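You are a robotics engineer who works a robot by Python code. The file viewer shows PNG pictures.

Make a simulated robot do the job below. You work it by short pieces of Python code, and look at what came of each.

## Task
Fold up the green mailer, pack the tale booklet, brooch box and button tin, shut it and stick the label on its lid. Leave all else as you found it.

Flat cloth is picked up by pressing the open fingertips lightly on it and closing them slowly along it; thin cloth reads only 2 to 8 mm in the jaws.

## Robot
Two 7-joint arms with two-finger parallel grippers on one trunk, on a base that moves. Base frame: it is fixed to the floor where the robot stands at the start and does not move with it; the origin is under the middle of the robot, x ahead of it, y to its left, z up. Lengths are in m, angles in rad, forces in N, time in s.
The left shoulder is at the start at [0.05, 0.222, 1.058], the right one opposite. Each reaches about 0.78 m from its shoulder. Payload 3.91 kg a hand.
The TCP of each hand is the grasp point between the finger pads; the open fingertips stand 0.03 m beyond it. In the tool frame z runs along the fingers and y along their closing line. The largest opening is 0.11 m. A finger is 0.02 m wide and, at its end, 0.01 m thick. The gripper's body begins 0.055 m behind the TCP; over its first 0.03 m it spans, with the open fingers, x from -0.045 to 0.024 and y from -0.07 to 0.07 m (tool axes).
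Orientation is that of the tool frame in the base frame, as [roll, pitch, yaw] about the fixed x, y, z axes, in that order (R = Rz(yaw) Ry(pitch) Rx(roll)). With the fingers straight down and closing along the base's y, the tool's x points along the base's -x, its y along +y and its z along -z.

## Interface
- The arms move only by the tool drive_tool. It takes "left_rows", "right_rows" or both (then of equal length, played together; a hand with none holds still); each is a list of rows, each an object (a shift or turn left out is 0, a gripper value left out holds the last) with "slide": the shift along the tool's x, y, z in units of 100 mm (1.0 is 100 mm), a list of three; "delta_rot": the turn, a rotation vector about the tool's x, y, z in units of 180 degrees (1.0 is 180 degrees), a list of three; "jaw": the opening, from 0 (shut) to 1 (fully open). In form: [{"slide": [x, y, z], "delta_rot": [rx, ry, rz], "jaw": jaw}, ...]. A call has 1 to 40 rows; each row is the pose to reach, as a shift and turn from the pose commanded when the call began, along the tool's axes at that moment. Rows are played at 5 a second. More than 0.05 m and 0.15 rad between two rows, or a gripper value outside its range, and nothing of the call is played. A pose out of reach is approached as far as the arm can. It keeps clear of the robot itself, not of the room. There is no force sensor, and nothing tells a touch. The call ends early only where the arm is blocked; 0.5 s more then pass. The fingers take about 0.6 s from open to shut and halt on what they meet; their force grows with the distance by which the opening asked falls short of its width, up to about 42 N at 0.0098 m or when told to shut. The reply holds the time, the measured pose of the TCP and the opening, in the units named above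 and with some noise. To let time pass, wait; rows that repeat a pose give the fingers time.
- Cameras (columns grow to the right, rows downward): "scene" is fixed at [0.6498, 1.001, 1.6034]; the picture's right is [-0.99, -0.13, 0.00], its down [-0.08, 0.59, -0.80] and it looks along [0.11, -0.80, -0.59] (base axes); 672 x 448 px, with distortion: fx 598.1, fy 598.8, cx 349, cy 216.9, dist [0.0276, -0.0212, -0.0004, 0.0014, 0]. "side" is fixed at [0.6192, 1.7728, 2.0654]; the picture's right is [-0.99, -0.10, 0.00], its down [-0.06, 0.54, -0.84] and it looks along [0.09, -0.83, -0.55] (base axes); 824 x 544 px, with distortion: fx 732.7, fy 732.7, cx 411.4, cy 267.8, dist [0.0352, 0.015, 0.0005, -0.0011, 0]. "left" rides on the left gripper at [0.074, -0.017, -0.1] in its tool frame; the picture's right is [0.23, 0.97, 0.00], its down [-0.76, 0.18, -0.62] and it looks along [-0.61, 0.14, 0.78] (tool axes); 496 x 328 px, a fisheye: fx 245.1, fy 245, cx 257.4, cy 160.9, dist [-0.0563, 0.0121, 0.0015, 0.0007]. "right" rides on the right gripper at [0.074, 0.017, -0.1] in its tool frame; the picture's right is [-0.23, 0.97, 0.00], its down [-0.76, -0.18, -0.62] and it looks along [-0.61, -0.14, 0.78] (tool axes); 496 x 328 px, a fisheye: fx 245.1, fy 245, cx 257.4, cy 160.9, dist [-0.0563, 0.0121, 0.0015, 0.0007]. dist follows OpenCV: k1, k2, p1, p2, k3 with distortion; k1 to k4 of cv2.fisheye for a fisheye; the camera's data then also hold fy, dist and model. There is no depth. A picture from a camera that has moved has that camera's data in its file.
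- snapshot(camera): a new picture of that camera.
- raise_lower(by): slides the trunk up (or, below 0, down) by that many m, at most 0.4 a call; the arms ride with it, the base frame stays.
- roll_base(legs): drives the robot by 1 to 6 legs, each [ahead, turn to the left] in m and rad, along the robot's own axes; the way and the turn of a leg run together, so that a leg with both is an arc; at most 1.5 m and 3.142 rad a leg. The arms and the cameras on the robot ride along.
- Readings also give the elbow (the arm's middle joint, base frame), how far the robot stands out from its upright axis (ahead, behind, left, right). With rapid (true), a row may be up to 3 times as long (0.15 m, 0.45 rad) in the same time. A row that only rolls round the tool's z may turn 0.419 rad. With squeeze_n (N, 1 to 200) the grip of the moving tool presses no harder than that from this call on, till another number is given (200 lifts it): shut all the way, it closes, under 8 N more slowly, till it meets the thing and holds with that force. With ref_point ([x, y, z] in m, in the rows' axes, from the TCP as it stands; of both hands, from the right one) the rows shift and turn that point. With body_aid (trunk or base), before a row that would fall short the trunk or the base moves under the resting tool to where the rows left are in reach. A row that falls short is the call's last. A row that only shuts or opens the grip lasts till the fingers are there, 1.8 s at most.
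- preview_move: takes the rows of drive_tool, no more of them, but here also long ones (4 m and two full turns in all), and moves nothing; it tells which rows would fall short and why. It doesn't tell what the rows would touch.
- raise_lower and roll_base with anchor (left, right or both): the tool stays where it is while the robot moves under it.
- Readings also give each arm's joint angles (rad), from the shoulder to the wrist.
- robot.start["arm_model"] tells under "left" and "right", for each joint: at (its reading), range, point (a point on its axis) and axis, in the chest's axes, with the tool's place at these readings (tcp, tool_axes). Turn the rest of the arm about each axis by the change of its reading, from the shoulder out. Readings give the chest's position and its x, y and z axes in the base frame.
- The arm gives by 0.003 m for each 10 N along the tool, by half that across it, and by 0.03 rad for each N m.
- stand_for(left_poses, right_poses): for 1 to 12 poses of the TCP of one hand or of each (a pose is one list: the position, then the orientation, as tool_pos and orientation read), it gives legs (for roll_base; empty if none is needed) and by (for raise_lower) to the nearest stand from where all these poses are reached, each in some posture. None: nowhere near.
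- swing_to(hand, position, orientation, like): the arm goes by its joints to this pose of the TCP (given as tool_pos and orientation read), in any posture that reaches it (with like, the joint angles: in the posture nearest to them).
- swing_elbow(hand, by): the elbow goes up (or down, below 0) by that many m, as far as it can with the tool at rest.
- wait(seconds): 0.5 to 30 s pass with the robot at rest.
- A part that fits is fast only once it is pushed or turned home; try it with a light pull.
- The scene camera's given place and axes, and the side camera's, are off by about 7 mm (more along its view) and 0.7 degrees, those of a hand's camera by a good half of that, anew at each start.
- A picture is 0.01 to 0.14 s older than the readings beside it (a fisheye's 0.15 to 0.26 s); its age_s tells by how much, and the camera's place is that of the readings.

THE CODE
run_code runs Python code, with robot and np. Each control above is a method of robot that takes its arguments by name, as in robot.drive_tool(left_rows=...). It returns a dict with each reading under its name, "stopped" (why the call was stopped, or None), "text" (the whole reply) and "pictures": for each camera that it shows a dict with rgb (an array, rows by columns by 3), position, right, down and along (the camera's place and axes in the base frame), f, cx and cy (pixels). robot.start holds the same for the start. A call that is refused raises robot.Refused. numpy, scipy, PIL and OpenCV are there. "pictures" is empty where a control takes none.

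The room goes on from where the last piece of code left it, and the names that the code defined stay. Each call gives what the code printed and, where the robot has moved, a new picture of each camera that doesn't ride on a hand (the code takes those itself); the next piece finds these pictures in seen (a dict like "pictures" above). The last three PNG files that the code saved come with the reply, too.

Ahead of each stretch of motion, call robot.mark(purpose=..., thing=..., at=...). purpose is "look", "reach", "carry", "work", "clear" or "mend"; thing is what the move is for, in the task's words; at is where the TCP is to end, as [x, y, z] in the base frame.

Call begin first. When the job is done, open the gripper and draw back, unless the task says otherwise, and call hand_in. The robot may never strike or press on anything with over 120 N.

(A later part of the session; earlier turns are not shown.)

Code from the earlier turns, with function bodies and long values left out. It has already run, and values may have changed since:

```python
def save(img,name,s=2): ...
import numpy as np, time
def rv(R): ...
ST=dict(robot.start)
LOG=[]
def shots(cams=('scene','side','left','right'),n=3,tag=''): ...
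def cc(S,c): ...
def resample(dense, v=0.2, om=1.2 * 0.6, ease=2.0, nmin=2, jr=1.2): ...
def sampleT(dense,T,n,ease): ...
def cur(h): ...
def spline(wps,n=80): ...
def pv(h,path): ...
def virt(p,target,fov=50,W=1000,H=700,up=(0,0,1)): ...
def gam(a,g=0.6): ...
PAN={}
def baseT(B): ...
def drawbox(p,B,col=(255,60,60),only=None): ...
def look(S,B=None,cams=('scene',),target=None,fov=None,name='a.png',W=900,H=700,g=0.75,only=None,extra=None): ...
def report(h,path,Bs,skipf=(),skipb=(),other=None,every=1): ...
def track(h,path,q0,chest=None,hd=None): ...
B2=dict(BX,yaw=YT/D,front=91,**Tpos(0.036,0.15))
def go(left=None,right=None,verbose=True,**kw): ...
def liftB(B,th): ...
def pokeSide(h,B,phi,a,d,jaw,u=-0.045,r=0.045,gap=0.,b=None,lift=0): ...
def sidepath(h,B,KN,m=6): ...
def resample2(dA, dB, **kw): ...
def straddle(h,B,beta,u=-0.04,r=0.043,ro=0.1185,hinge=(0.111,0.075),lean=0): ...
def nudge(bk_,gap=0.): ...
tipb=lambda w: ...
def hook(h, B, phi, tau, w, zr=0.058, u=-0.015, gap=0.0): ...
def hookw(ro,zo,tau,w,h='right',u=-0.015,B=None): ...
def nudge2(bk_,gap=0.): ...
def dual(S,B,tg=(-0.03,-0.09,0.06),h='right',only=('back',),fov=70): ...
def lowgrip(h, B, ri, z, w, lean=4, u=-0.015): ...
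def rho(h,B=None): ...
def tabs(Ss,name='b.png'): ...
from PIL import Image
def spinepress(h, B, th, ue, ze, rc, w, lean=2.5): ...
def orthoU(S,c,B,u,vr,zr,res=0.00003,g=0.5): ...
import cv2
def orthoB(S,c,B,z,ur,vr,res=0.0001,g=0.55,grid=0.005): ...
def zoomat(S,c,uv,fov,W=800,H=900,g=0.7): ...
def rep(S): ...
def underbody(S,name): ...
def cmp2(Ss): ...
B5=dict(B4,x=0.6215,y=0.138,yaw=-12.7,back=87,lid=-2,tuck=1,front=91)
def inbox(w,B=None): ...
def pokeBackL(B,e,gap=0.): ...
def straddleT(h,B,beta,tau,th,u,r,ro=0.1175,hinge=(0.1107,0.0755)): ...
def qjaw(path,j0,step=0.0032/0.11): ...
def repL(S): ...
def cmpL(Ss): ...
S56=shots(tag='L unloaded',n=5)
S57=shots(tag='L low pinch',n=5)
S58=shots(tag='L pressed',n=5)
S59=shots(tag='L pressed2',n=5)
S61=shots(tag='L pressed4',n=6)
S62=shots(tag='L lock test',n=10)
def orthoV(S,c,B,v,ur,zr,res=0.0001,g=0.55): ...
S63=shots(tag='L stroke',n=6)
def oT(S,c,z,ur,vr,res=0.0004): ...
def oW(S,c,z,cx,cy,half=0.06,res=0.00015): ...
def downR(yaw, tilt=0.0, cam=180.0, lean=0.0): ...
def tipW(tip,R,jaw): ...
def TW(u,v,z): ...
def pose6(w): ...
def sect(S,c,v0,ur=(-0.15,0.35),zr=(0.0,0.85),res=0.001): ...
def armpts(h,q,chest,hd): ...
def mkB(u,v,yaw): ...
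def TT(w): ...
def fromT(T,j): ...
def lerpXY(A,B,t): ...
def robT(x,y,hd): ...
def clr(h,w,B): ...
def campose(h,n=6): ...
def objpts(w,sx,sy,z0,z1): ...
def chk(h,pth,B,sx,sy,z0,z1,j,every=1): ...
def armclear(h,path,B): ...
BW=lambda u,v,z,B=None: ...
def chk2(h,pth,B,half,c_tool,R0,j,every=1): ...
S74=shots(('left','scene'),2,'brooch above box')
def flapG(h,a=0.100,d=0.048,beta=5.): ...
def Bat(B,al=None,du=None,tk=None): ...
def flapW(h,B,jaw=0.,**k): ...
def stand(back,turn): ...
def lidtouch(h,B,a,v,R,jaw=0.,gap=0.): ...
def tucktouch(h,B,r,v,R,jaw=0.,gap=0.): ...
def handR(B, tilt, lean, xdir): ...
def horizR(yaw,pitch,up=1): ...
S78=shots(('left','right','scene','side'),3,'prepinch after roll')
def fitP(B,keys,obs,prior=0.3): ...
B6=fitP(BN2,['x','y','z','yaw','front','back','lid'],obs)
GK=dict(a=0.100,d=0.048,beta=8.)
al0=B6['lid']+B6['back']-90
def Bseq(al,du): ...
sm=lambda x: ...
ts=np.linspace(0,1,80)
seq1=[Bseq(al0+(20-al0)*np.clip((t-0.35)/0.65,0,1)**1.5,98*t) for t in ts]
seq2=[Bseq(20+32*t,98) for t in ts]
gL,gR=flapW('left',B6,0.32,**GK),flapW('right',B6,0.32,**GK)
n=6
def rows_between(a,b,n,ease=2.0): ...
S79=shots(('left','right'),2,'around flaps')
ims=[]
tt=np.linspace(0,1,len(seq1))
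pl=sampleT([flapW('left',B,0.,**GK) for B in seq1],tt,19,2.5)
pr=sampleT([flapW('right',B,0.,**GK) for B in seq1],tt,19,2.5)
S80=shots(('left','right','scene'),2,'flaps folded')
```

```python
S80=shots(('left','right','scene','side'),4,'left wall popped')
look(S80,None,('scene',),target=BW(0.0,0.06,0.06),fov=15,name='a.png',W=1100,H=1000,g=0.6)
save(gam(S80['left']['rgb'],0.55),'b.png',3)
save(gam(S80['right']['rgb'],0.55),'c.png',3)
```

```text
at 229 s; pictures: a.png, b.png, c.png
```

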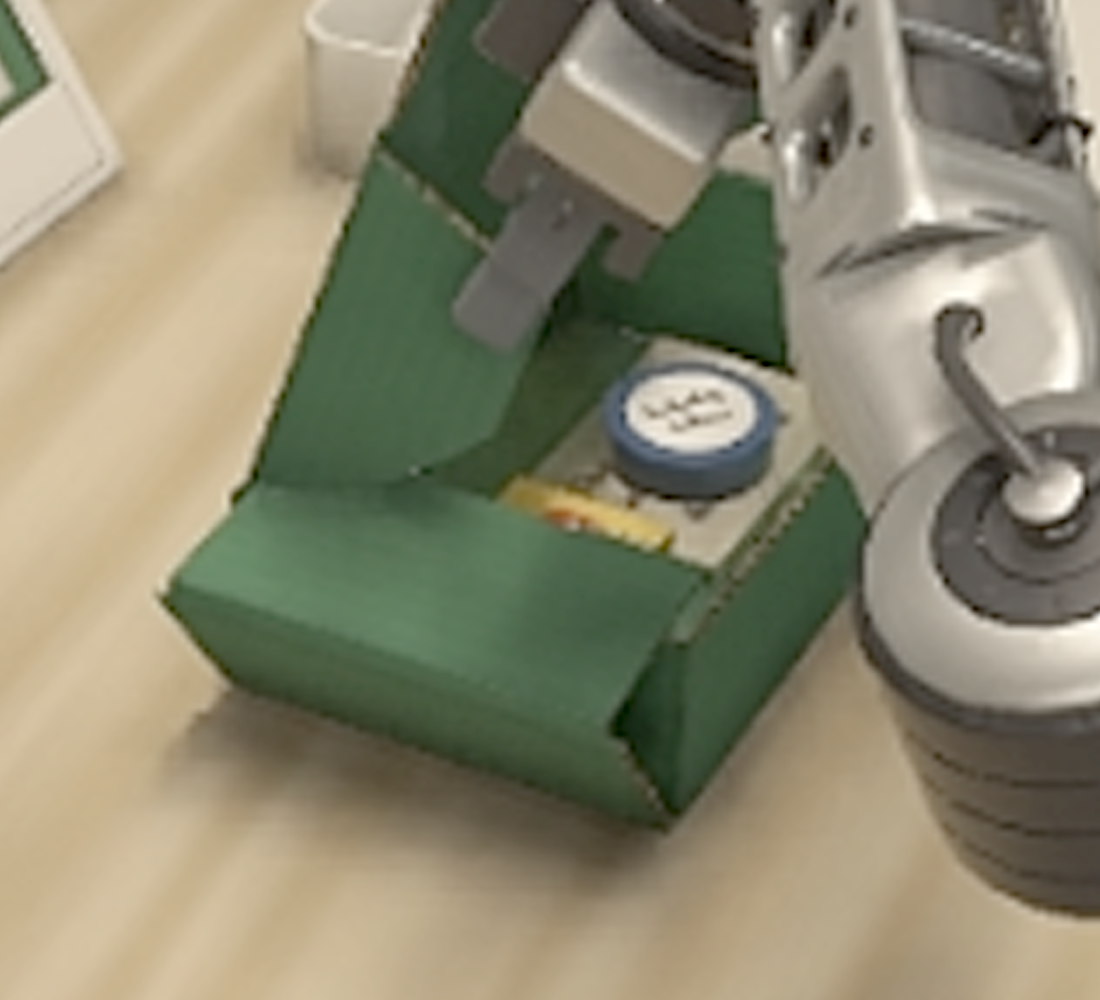

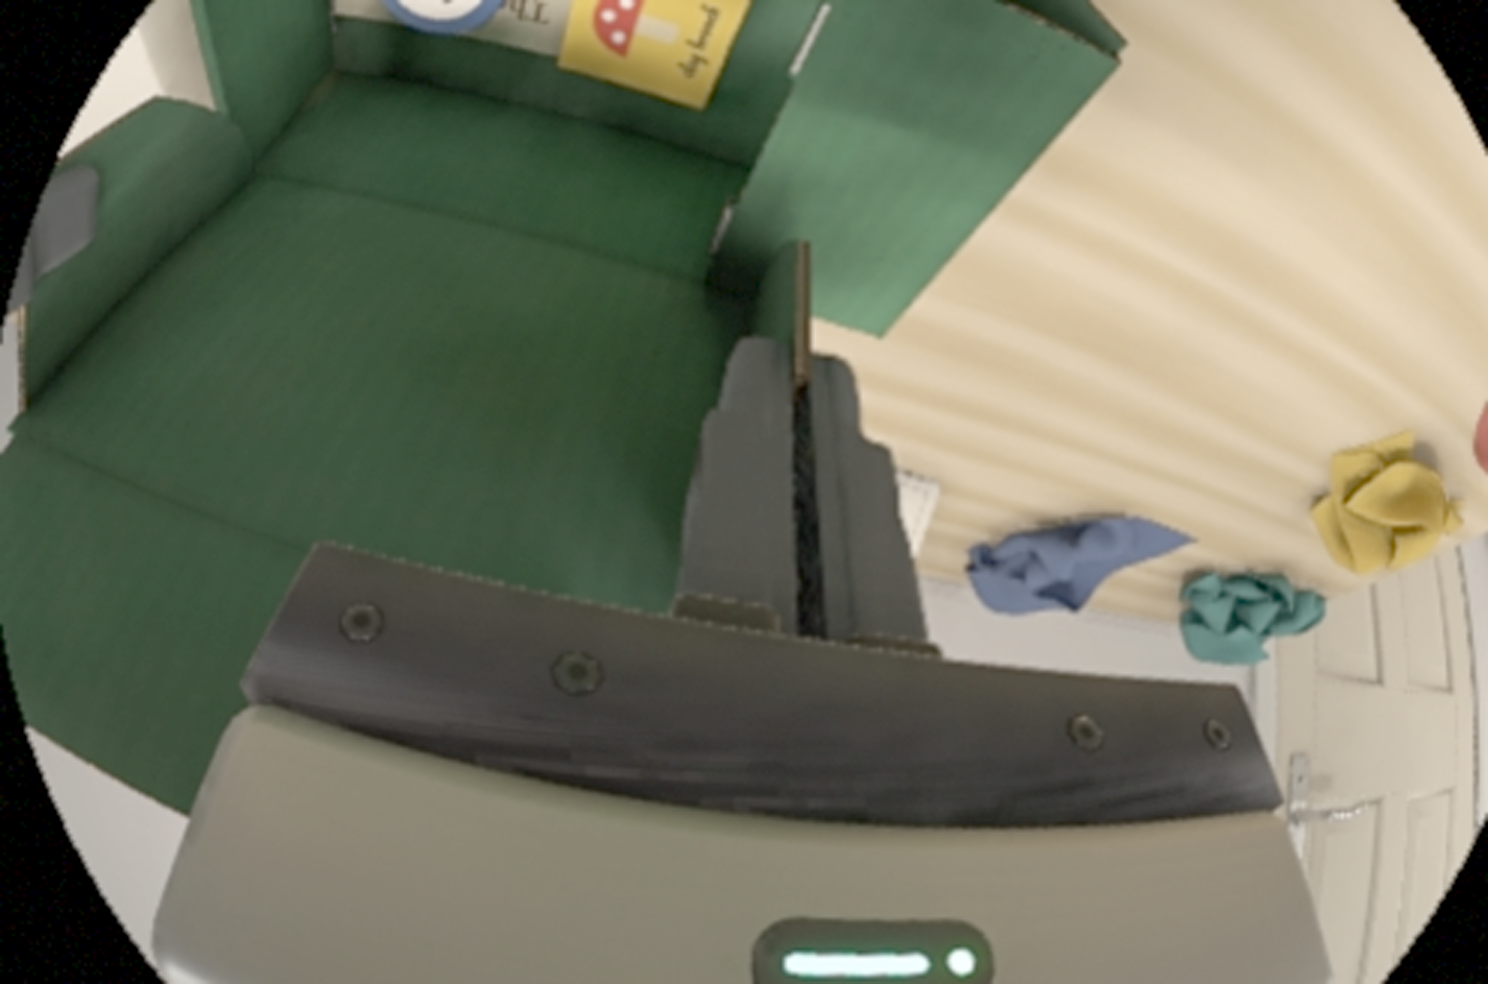

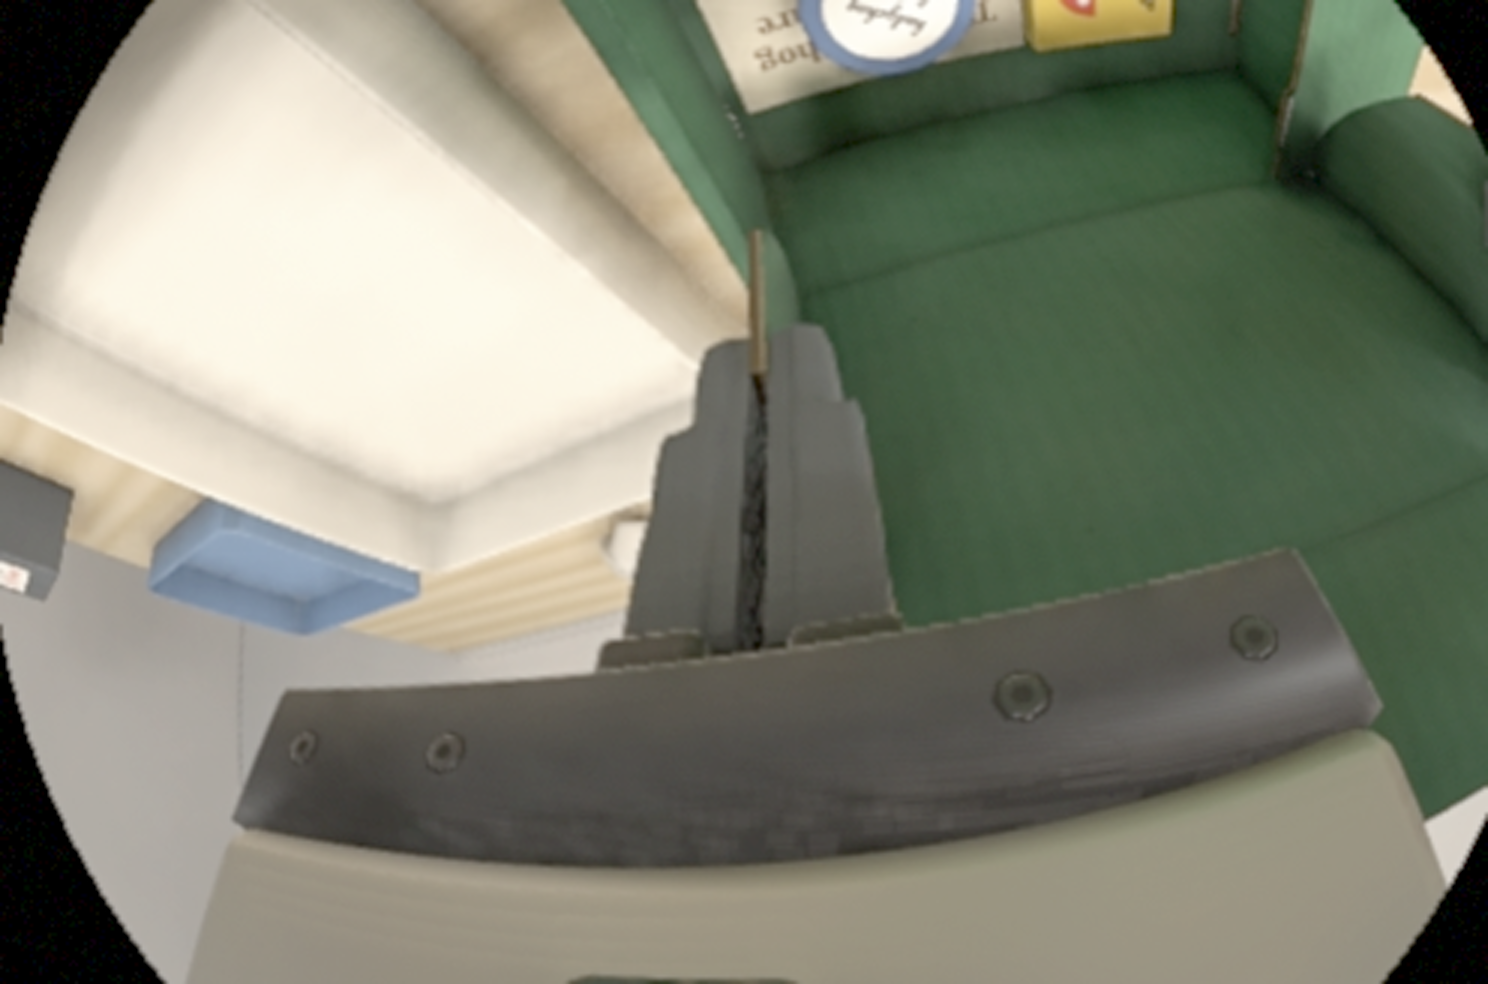

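```python
import linecache
ks=sorted([k for k in linecache.cache if k.startswith('code')],key=lambda s:int(s[4:]))
print(len(ks),ks[0],ks[-1])
print([(i,d['tag']) for i,d in enumerate(LOG)])
for k in PAN: print(k,PAN[k][0],None if PAN[k][1] is None else (np.array(PAN[k][1])*1e3).round(1).tolist(),(PAN[k][3][:,:2]*1e3).round(1).tolist() if k[-1]!='R' else '')
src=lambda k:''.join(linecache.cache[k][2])
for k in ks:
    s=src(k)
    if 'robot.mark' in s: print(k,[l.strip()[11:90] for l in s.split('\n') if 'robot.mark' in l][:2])
```

```text
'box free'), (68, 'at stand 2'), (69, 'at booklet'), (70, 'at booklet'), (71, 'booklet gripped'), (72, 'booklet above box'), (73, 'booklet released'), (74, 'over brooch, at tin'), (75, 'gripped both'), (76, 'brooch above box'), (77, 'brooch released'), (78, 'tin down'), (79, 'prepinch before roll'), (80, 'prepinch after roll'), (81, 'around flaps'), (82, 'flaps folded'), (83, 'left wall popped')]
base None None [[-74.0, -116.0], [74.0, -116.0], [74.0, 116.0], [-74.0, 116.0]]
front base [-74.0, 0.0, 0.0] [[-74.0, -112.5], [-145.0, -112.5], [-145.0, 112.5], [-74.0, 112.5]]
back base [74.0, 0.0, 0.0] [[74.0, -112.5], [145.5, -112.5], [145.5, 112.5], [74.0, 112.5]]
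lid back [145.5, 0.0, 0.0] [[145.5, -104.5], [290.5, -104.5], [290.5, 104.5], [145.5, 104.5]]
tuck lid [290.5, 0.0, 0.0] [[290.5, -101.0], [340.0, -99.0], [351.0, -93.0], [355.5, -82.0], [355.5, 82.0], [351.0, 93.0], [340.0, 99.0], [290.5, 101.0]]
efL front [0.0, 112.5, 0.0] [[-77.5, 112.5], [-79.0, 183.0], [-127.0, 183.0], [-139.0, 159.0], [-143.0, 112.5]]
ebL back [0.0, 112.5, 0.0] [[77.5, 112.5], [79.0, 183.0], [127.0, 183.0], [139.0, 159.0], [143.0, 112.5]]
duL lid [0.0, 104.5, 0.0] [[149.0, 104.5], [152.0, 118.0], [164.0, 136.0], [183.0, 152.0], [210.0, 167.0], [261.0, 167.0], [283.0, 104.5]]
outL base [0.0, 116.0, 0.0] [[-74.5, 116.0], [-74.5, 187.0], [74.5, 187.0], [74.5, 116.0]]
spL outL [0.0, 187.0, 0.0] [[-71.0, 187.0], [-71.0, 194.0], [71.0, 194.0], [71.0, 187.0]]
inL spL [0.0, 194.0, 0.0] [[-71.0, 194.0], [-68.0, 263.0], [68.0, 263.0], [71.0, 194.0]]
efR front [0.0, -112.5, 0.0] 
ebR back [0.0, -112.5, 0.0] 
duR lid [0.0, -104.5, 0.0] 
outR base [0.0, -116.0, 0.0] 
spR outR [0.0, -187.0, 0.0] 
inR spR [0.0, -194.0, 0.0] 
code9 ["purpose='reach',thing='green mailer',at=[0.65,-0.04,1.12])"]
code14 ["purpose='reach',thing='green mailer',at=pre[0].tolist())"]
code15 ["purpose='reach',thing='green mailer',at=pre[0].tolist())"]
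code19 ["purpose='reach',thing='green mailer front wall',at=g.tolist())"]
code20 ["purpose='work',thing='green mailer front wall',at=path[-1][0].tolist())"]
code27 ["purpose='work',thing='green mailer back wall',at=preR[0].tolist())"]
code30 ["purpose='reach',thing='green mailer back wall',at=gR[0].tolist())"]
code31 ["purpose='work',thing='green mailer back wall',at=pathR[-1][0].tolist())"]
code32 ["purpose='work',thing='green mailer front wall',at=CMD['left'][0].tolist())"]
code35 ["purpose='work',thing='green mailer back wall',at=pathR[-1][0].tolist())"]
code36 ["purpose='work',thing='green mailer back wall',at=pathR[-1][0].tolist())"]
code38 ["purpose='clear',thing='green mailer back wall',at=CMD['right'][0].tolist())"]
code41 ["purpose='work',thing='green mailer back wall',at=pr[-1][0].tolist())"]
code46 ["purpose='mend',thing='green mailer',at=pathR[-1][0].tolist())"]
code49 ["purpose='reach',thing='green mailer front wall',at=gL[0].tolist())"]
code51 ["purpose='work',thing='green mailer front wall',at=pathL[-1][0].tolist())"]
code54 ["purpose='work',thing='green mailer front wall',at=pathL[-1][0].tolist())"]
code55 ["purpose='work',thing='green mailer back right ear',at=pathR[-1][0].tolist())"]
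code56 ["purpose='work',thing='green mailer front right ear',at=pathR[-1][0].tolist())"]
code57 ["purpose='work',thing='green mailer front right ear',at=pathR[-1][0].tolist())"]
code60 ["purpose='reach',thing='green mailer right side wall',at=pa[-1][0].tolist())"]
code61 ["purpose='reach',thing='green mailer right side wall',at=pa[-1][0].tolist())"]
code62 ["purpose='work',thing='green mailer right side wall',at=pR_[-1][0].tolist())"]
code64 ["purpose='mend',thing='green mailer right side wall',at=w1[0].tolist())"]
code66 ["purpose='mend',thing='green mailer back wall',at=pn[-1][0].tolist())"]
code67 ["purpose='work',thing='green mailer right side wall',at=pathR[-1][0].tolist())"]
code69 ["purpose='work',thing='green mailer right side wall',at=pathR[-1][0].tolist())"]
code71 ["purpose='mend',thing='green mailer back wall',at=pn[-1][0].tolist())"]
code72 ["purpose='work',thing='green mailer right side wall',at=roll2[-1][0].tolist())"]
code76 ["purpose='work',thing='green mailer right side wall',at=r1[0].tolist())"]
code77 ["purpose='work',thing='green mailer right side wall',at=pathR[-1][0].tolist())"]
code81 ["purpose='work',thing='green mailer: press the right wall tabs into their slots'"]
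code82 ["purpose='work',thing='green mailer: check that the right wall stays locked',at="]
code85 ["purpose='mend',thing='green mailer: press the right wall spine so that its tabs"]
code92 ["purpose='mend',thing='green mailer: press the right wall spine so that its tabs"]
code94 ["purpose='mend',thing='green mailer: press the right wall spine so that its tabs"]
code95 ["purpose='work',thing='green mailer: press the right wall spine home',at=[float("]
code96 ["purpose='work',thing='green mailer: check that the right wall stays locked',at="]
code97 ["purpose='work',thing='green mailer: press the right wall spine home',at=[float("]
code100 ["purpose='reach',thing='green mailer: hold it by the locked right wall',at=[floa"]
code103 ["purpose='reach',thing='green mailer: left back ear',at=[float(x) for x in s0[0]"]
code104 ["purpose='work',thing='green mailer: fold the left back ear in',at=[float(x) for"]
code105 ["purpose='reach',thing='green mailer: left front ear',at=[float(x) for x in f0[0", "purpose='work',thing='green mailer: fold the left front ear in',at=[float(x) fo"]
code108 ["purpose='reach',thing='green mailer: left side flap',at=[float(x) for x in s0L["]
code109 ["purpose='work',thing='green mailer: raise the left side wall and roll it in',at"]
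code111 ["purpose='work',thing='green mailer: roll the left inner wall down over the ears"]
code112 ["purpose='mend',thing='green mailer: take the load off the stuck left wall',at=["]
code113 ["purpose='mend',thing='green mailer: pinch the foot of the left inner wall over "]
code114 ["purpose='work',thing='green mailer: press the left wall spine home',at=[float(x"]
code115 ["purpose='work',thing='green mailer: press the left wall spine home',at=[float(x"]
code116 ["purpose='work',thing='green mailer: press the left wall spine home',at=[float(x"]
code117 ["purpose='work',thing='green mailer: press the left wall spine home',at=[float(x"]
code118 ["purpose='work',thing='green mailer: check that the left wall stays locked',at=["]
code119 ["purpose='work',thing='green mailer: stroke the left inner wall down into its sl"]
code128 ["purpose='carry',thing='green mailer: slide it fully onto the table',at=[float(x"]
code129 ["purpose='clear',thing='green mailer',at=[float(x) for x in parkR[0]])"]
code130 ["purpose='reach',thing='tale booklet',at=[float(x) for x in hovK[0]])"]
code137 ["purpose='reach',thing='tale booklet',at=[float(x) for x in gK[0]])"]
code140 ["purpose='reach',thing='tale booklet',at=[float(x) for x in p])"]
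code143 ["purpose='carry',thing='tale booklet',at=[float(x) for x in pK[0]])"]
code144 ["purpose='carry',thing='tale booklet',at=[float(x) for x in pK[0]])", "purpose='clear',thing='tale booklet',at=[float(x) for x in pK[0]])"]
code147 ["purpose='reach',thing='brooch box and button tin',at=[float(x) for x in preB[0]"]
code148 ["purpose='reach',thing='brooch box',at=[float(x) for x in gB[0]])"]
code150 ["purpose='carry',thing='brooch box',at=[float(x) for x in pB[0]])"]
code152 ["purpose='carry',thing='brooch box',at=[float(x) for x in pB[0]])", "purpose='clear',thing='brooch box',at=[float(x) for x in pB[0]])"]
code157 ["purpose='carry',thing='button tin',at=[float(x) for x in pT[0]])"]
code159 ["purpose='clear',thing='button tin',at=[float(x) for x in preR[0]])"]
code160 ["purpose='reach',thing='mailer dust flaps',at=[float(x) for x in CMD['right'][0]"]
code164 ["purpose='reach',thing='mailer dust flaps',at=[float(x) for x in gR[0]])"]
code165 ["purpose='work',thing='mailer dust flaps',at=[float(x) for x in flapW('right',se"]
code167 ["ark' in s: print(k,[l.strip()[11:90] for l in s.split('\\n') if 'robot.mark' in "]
at 229 s; pictures: none, as the robot has not moved
```

```python
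ims=[orthoU(S,'left',B5,-0.071,(-0.126,-0.094),(0.055,0.088),0.00008) for S in (S56,S57,S58,S59,S61,S62,S63)]
print(ims[0].shape)
z=np.zeros_like(ims[0]); Image.fromarray(np.vstack([np.hstack(ims[:4]),np.hstack(ims[4:]+[z])])).save('a.png')
save(gam(S62['left']['rgb'],0.55),'b.png',3)
save(gam(S62['right']['rgb'],0.55),'c.png',3)
```

```text
(413, 400, 3)
at 229 s; pictures: a.png, b.png, c.png
```

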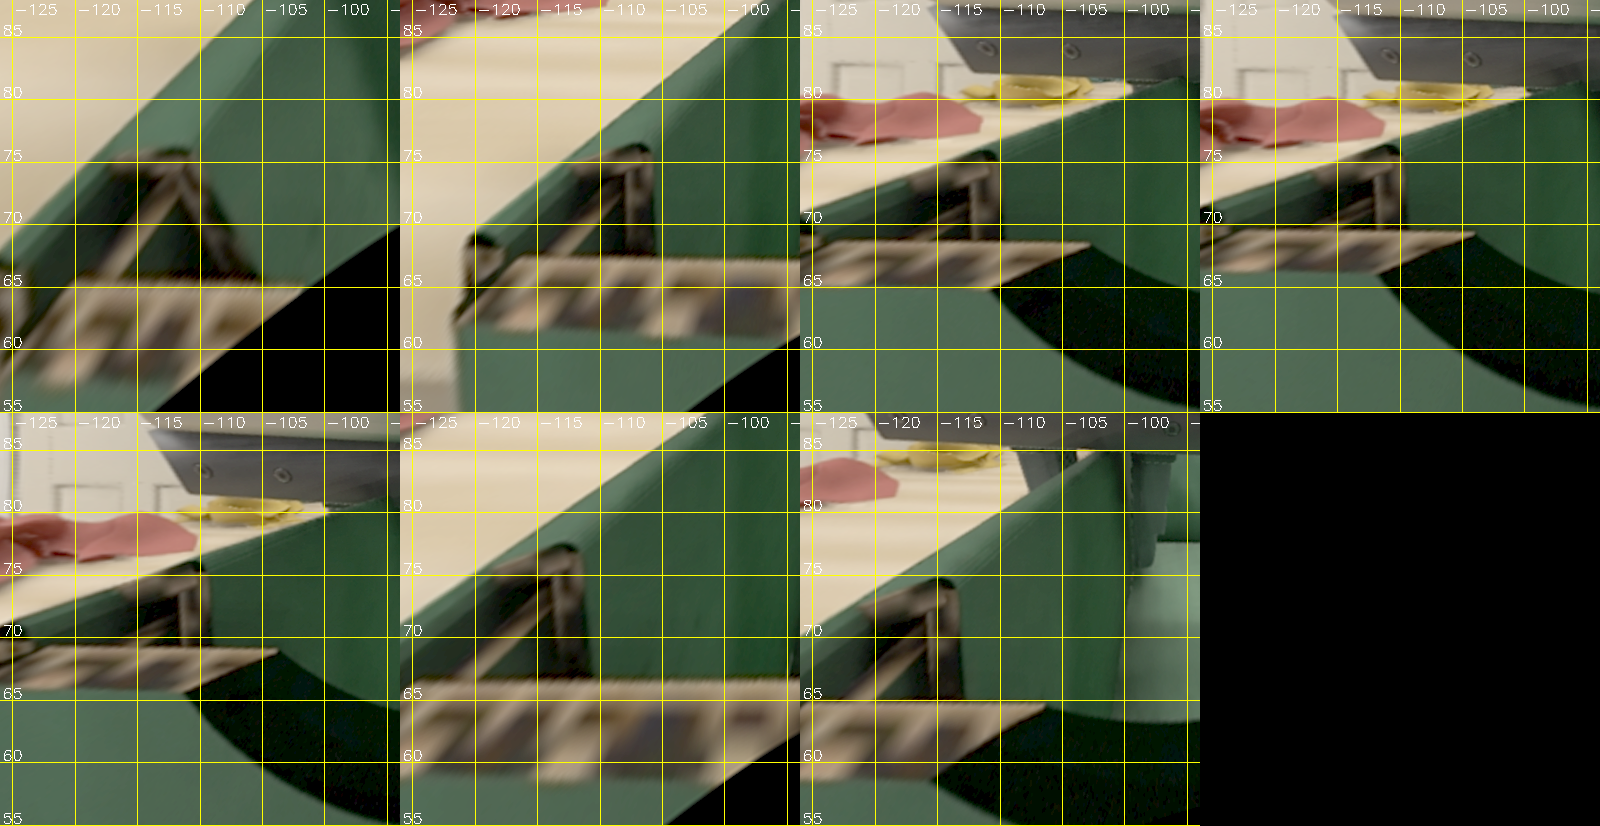

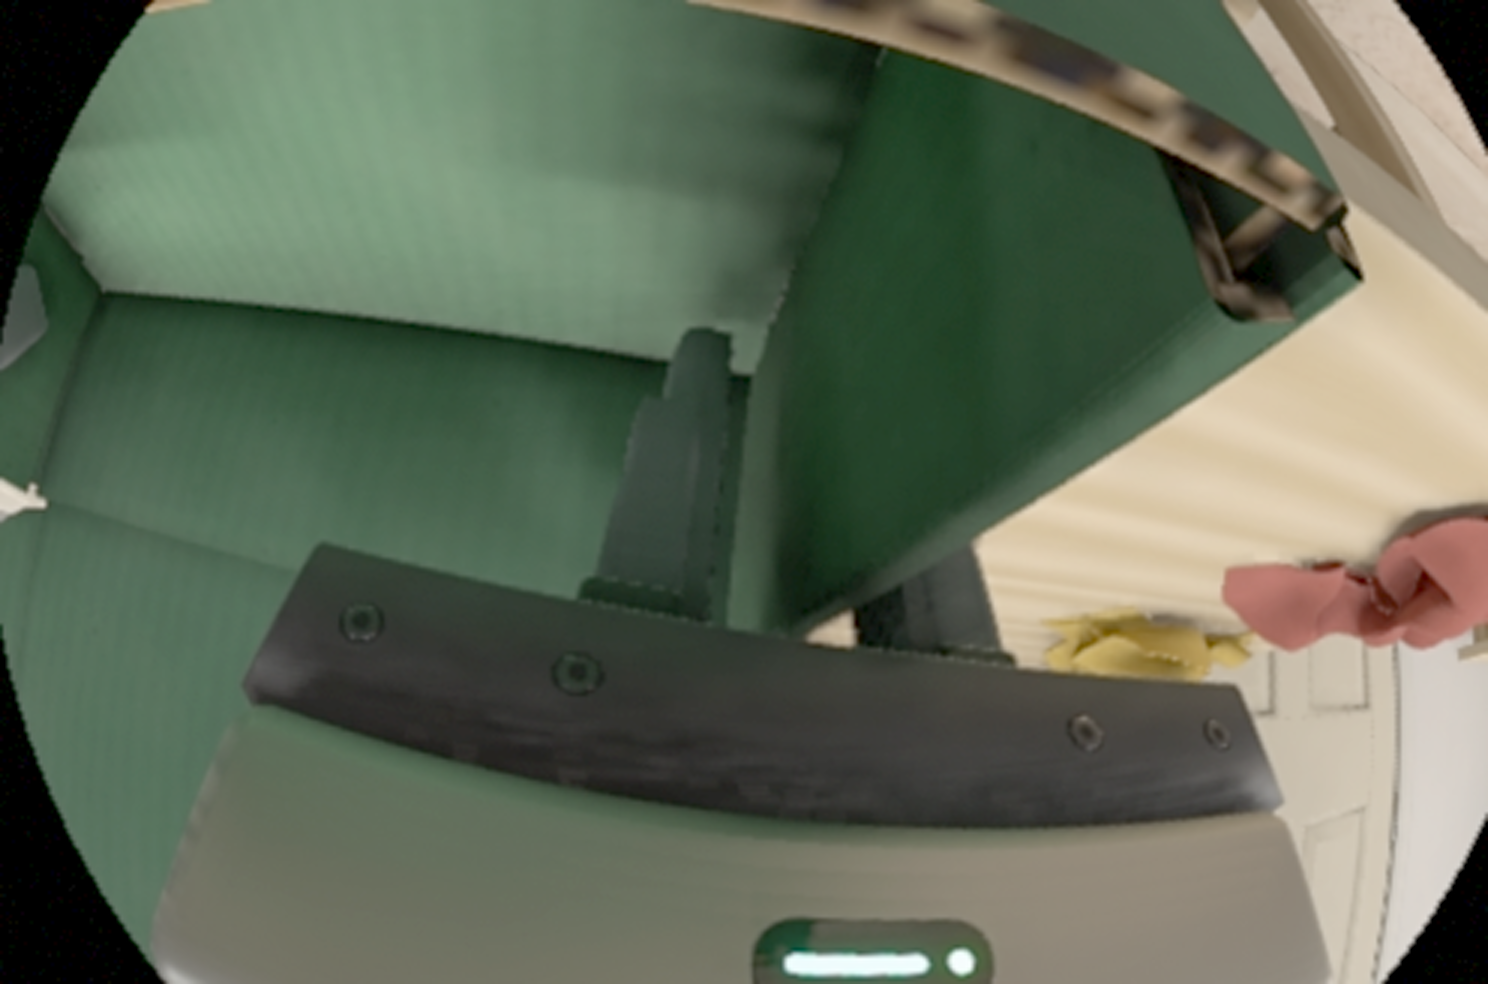

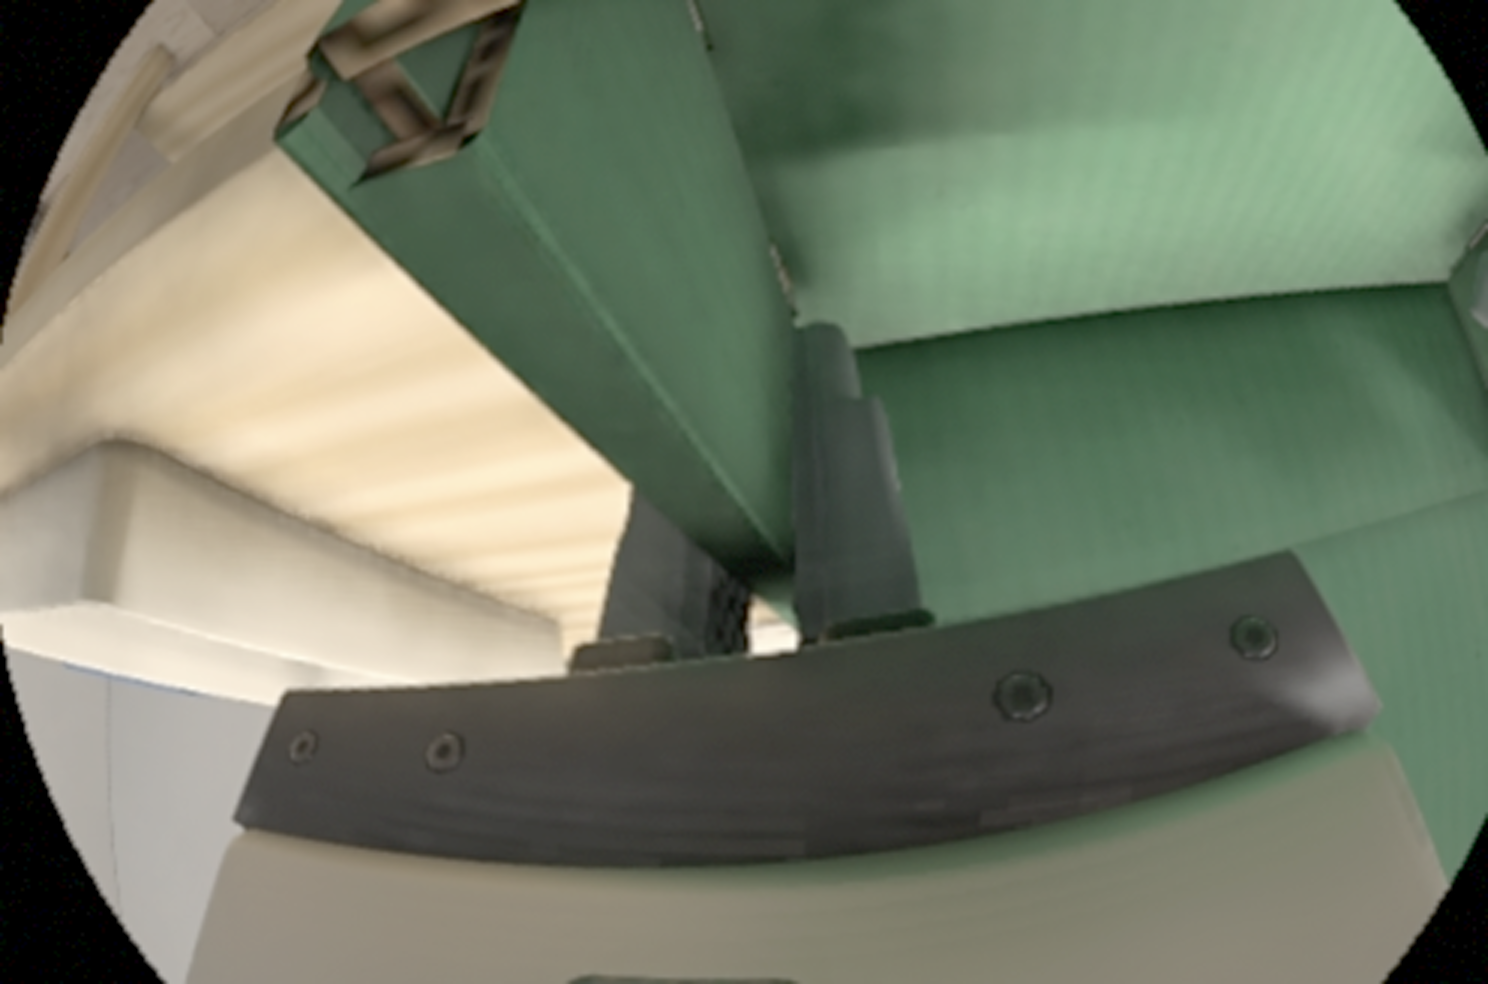

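```python
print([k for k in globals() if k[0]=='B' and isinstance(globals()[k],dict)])
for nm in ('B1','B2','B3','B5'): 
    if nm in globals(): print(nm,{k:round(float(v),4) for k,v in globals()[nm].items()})
ims=[]
for i in (49,50,51,52,53,54):
    S=LOG[i]; ims.append(gam(S['left']['rgb'],0.7))
Image.fromarray(np.vstack([np.hstack(ims[:3]),np.hstack(ims[3:])])).save('a.png')
ims=[]
for i in (18,19,20,21,22,23):
    S=LOG[i]; ims.append(gam(S['right']['rgb'],0.7))
Image.fromarray(np.vstack([np.hstack(ims[:3]),np.hstack(ims[3:])])).save('b.png')
ims=[]
for i in (2,3,4):
    S=LOG[i]; ims.append(np.vstack([gam(S['left']['rgb'],0.7),gam(S['right']['rgb'],0.7)]))
Image.fromarray(np.hstack(ims)).save('c.png')
```

```text
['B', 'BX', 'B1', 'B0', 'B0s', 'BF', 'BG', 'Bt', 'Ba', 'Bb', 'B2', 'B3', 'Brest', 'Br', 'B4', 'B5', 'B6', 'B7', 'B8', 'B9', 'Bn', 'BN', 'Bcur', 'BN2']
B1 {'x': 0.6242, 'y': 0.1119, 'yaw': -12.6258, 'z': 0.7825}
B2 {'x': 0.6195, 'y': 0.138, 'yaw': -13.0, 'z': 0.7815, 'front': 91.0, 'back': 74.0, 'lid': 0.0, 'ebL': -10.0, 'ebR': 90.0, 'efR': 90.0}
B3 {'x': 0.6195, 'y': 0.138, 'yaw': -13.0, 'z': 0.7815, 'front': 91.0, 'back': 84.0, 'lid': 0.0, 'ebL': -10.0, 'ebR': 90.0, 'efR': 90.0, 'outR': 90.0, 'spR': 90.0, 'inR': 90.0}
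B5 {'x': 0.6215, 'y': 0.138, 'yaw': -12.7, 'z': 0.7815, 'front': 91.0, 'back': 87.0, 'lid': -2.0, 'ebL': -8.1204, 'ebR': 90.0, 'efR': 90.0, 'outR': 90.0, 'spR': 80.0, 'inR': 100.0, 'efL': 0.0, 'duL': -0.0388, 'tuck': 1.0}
at 229 s; pictures: a.png, b.png, c.png
```

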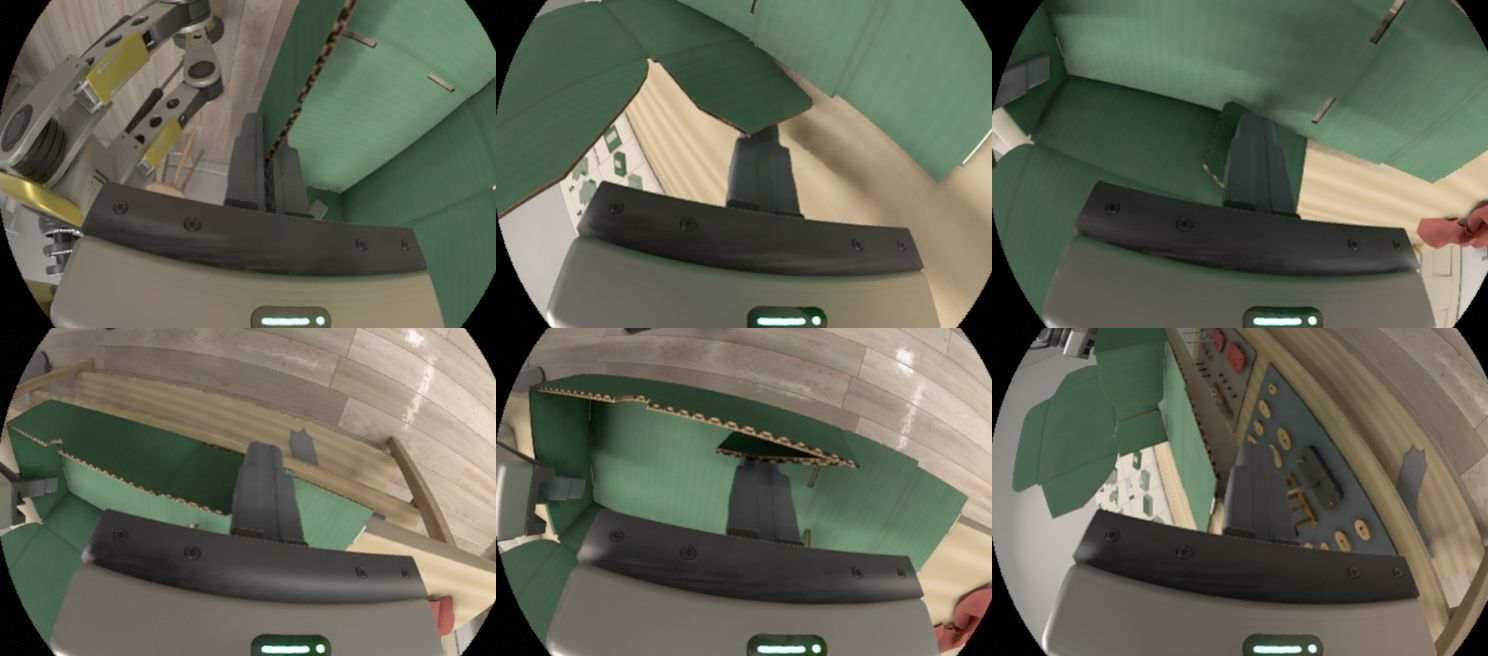

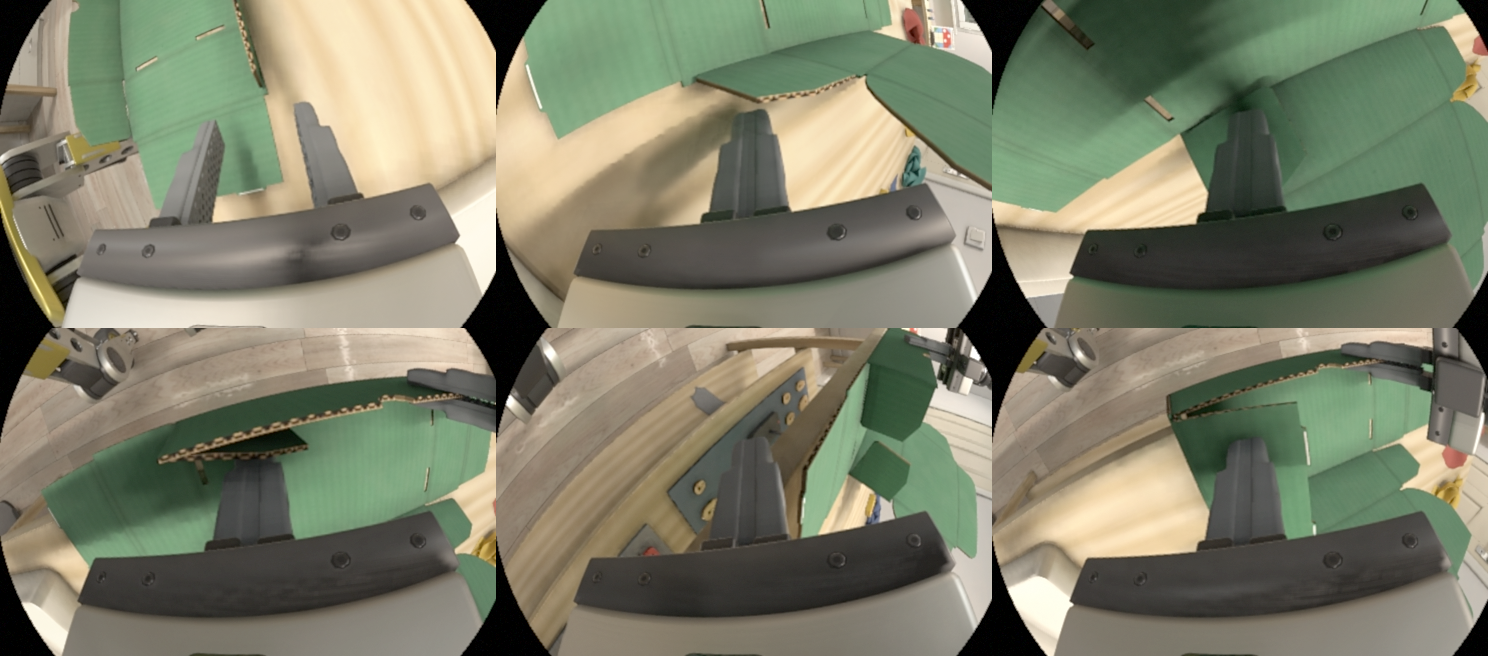

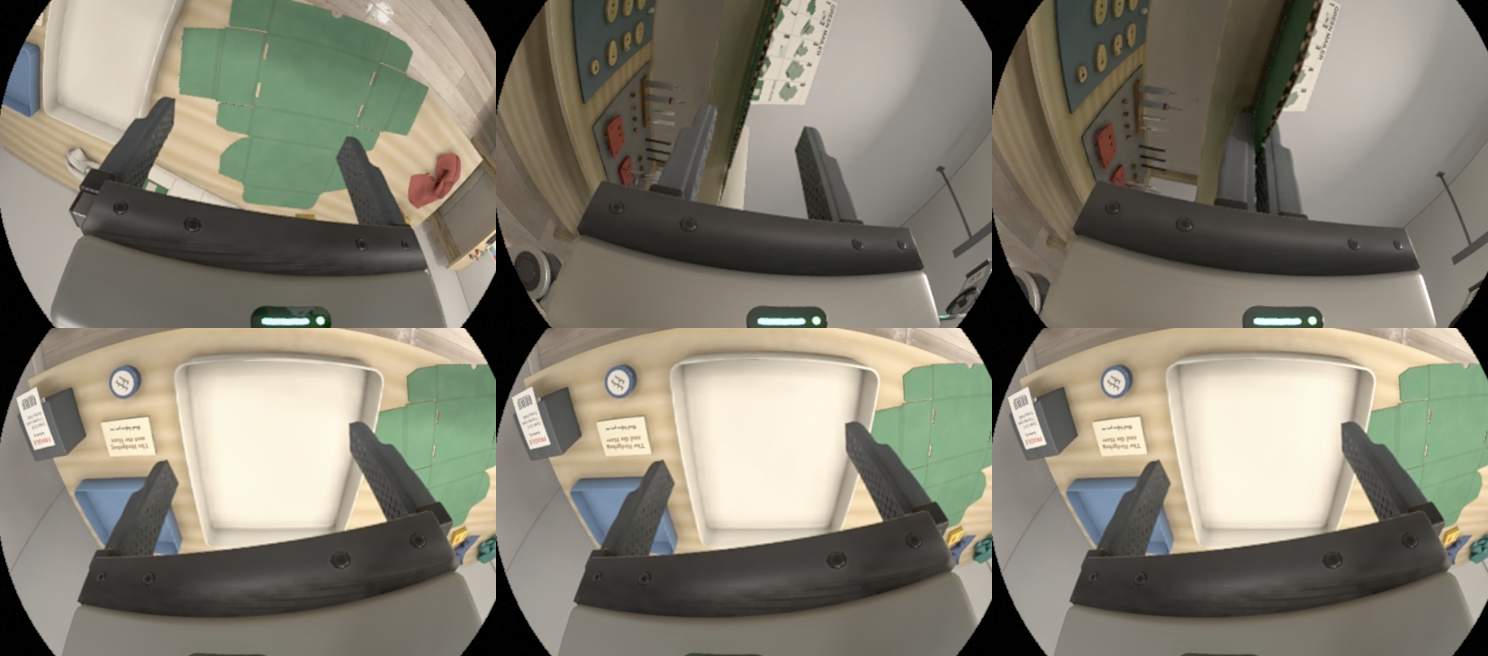

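```python
def crop(S,c,x0,y0,x1,y1,s,g=0.8): return cv2.resize(gam(S[c]['rgb'],g)[y0:y1,x0:x1],None,fx=s,fy=s,interpolation=cv2.INTER_CUBIC)
a=np.hstack([crop(LOG[19],'right',10,50,80,140,7),crop(LOG[50],'left',426,100,496,190,7),crop(LOG[23],'right',275,85,345,175,7)])
Image.fromarray(a).save('a.png')
a=np.vstack([orthoB(LOG[51],'left',B5,0.0013,(-0.075,0.075),(0.095,0.13),0.0001,0.7),orthoB(LOG[20],'right',B2,0.0013,(-0.075,0.075),(-0.13,-0.095),0.0001,0.7),orthoB(LOG[18],'right',B2,0.0013,(-0.075,0.075),(0.095,0.13),0.0001,0.7)])
Image.fromarray(a).save('b.png')
a=np.hstack([crop(S80,'left',220,0,300,100,8,0.5),crop(S80,'right',390,0,470,100,8,0.5)])
Image.fromarray(a).save('c.png')
```

```text
at 229 s; pictures: a.png, b.png, c.png
```

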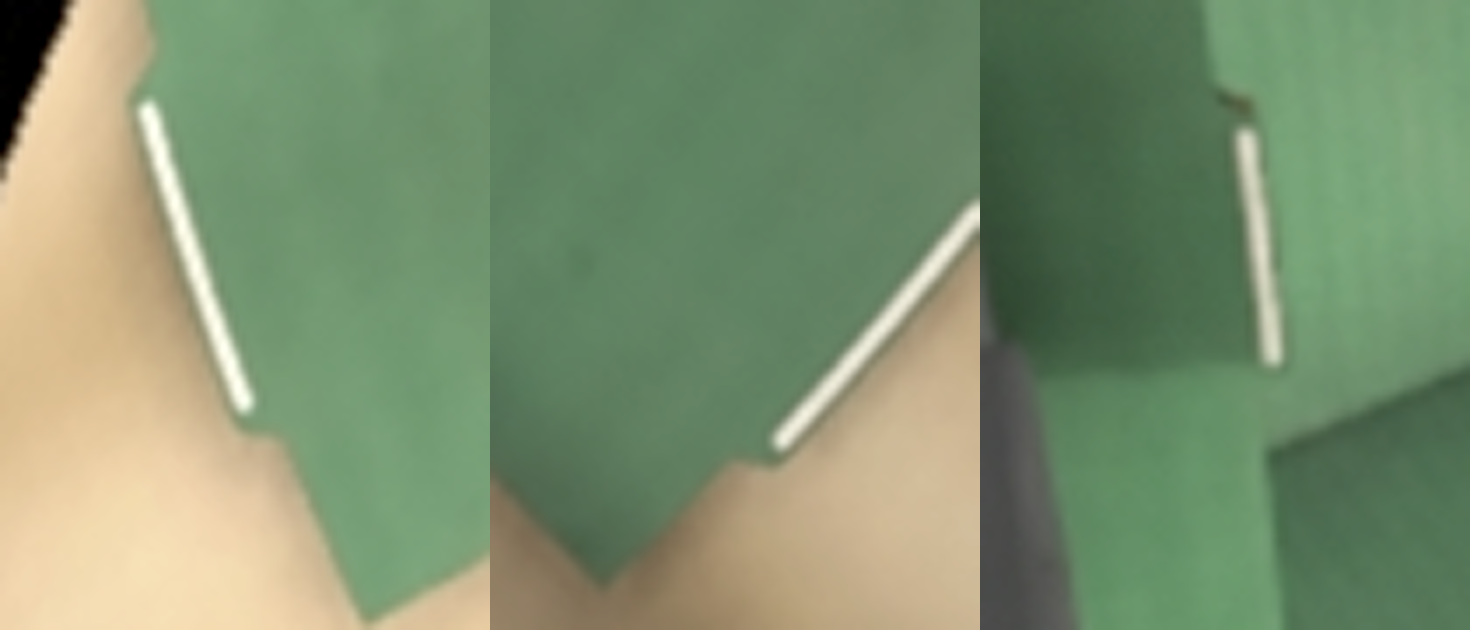

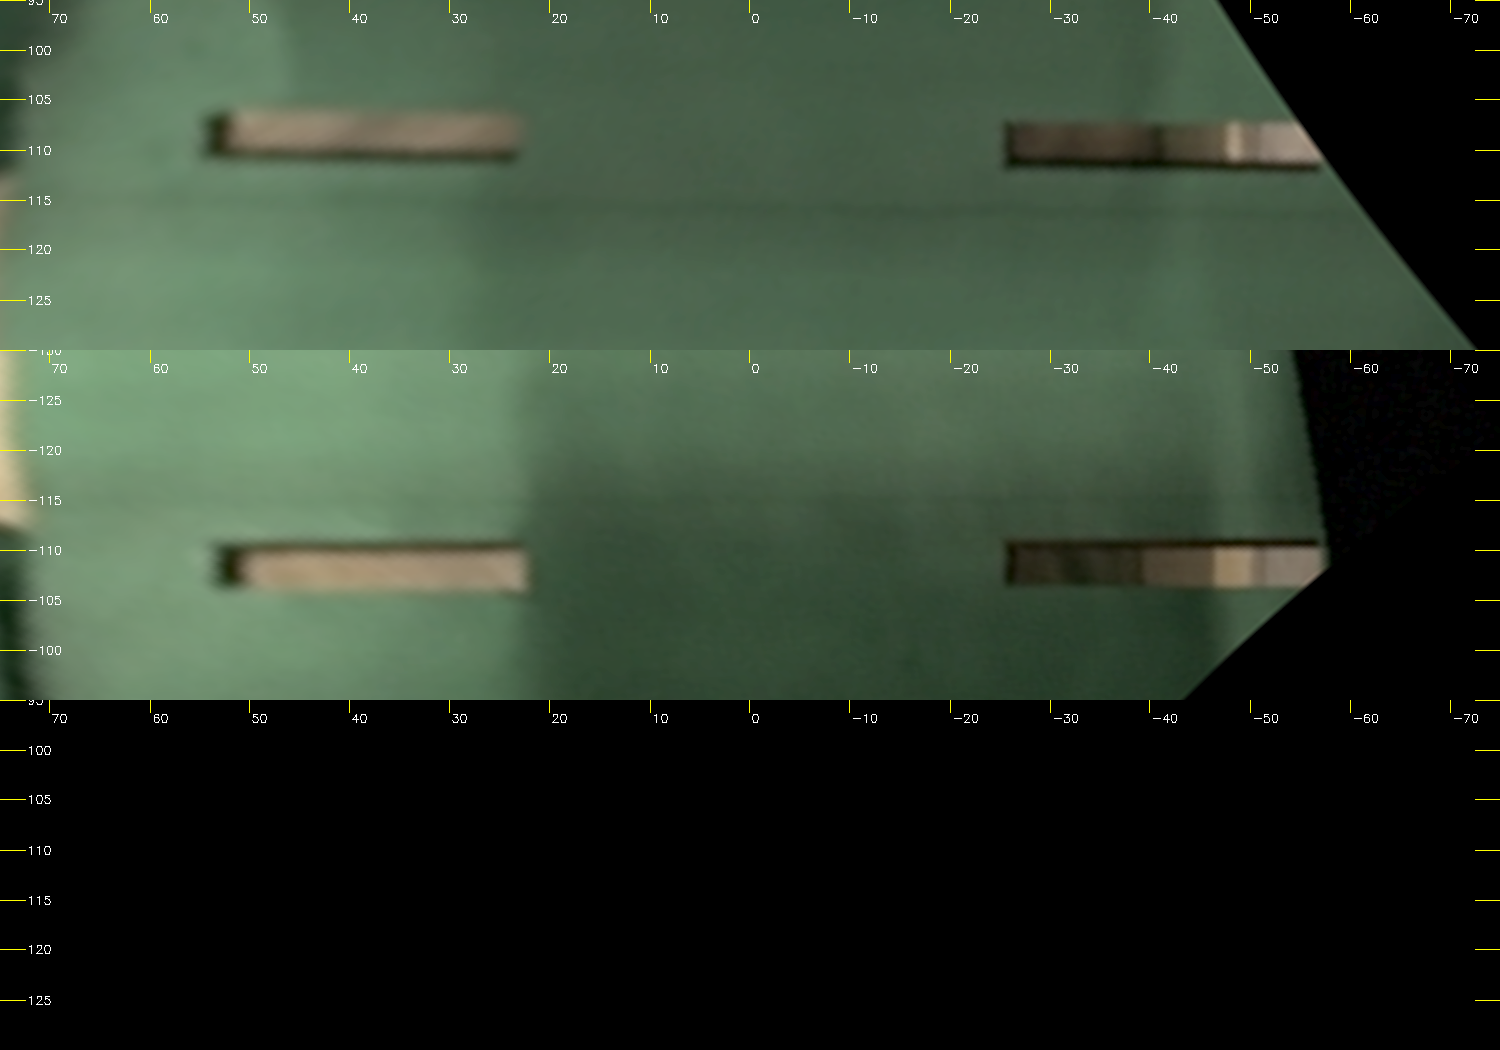

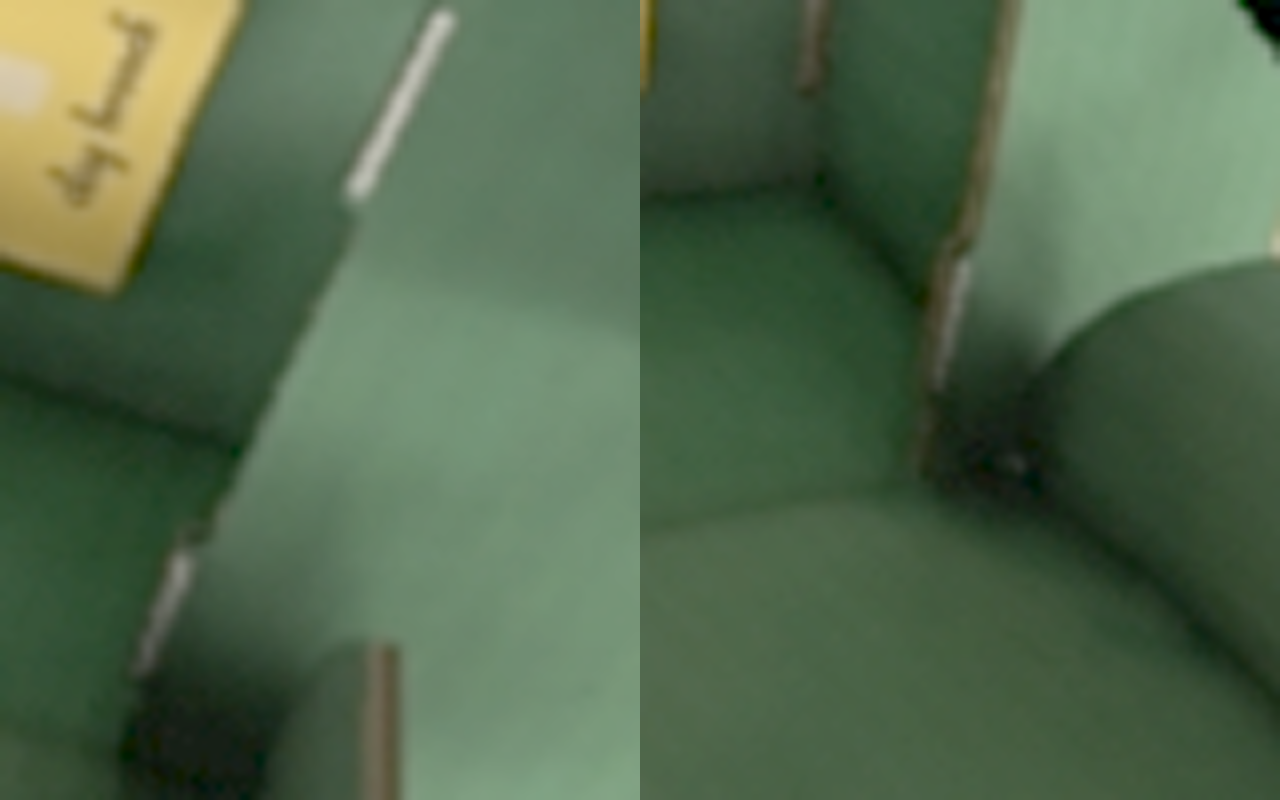

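```python
def foot(S,c,B,s,ur=(-0.07,0.07),res=0.0001,g=0.5): return orthoV(S,c,B,s*0.107,ur,(-0.008,0.012),res,g)
ims=[foot(S74,'left',B6,1),foot(S74,'left',B6,-1),foot(S79,'left',B6,-1),foot(S79,'right',B6,1),foot(S78,'right',B6,1)]
Image.fromarray(np.vstack(ims)).save('a.png')
ims=[foot(S,'right',B5,1) for S in (S56,S57,S59,S61,S62,S63)]
Image.fromarray(np.vstack([i[:,:800] for i in ims])).save('b.png')
ims=[foot(S,'left',B5,1) for S in (S56,S57,S59,S61,S62,S63)]
Image.fromarray(np.vstack(ims)).save('c.png')
```

```text
at 229 s; pictures: a.png, b.png, c.png
```

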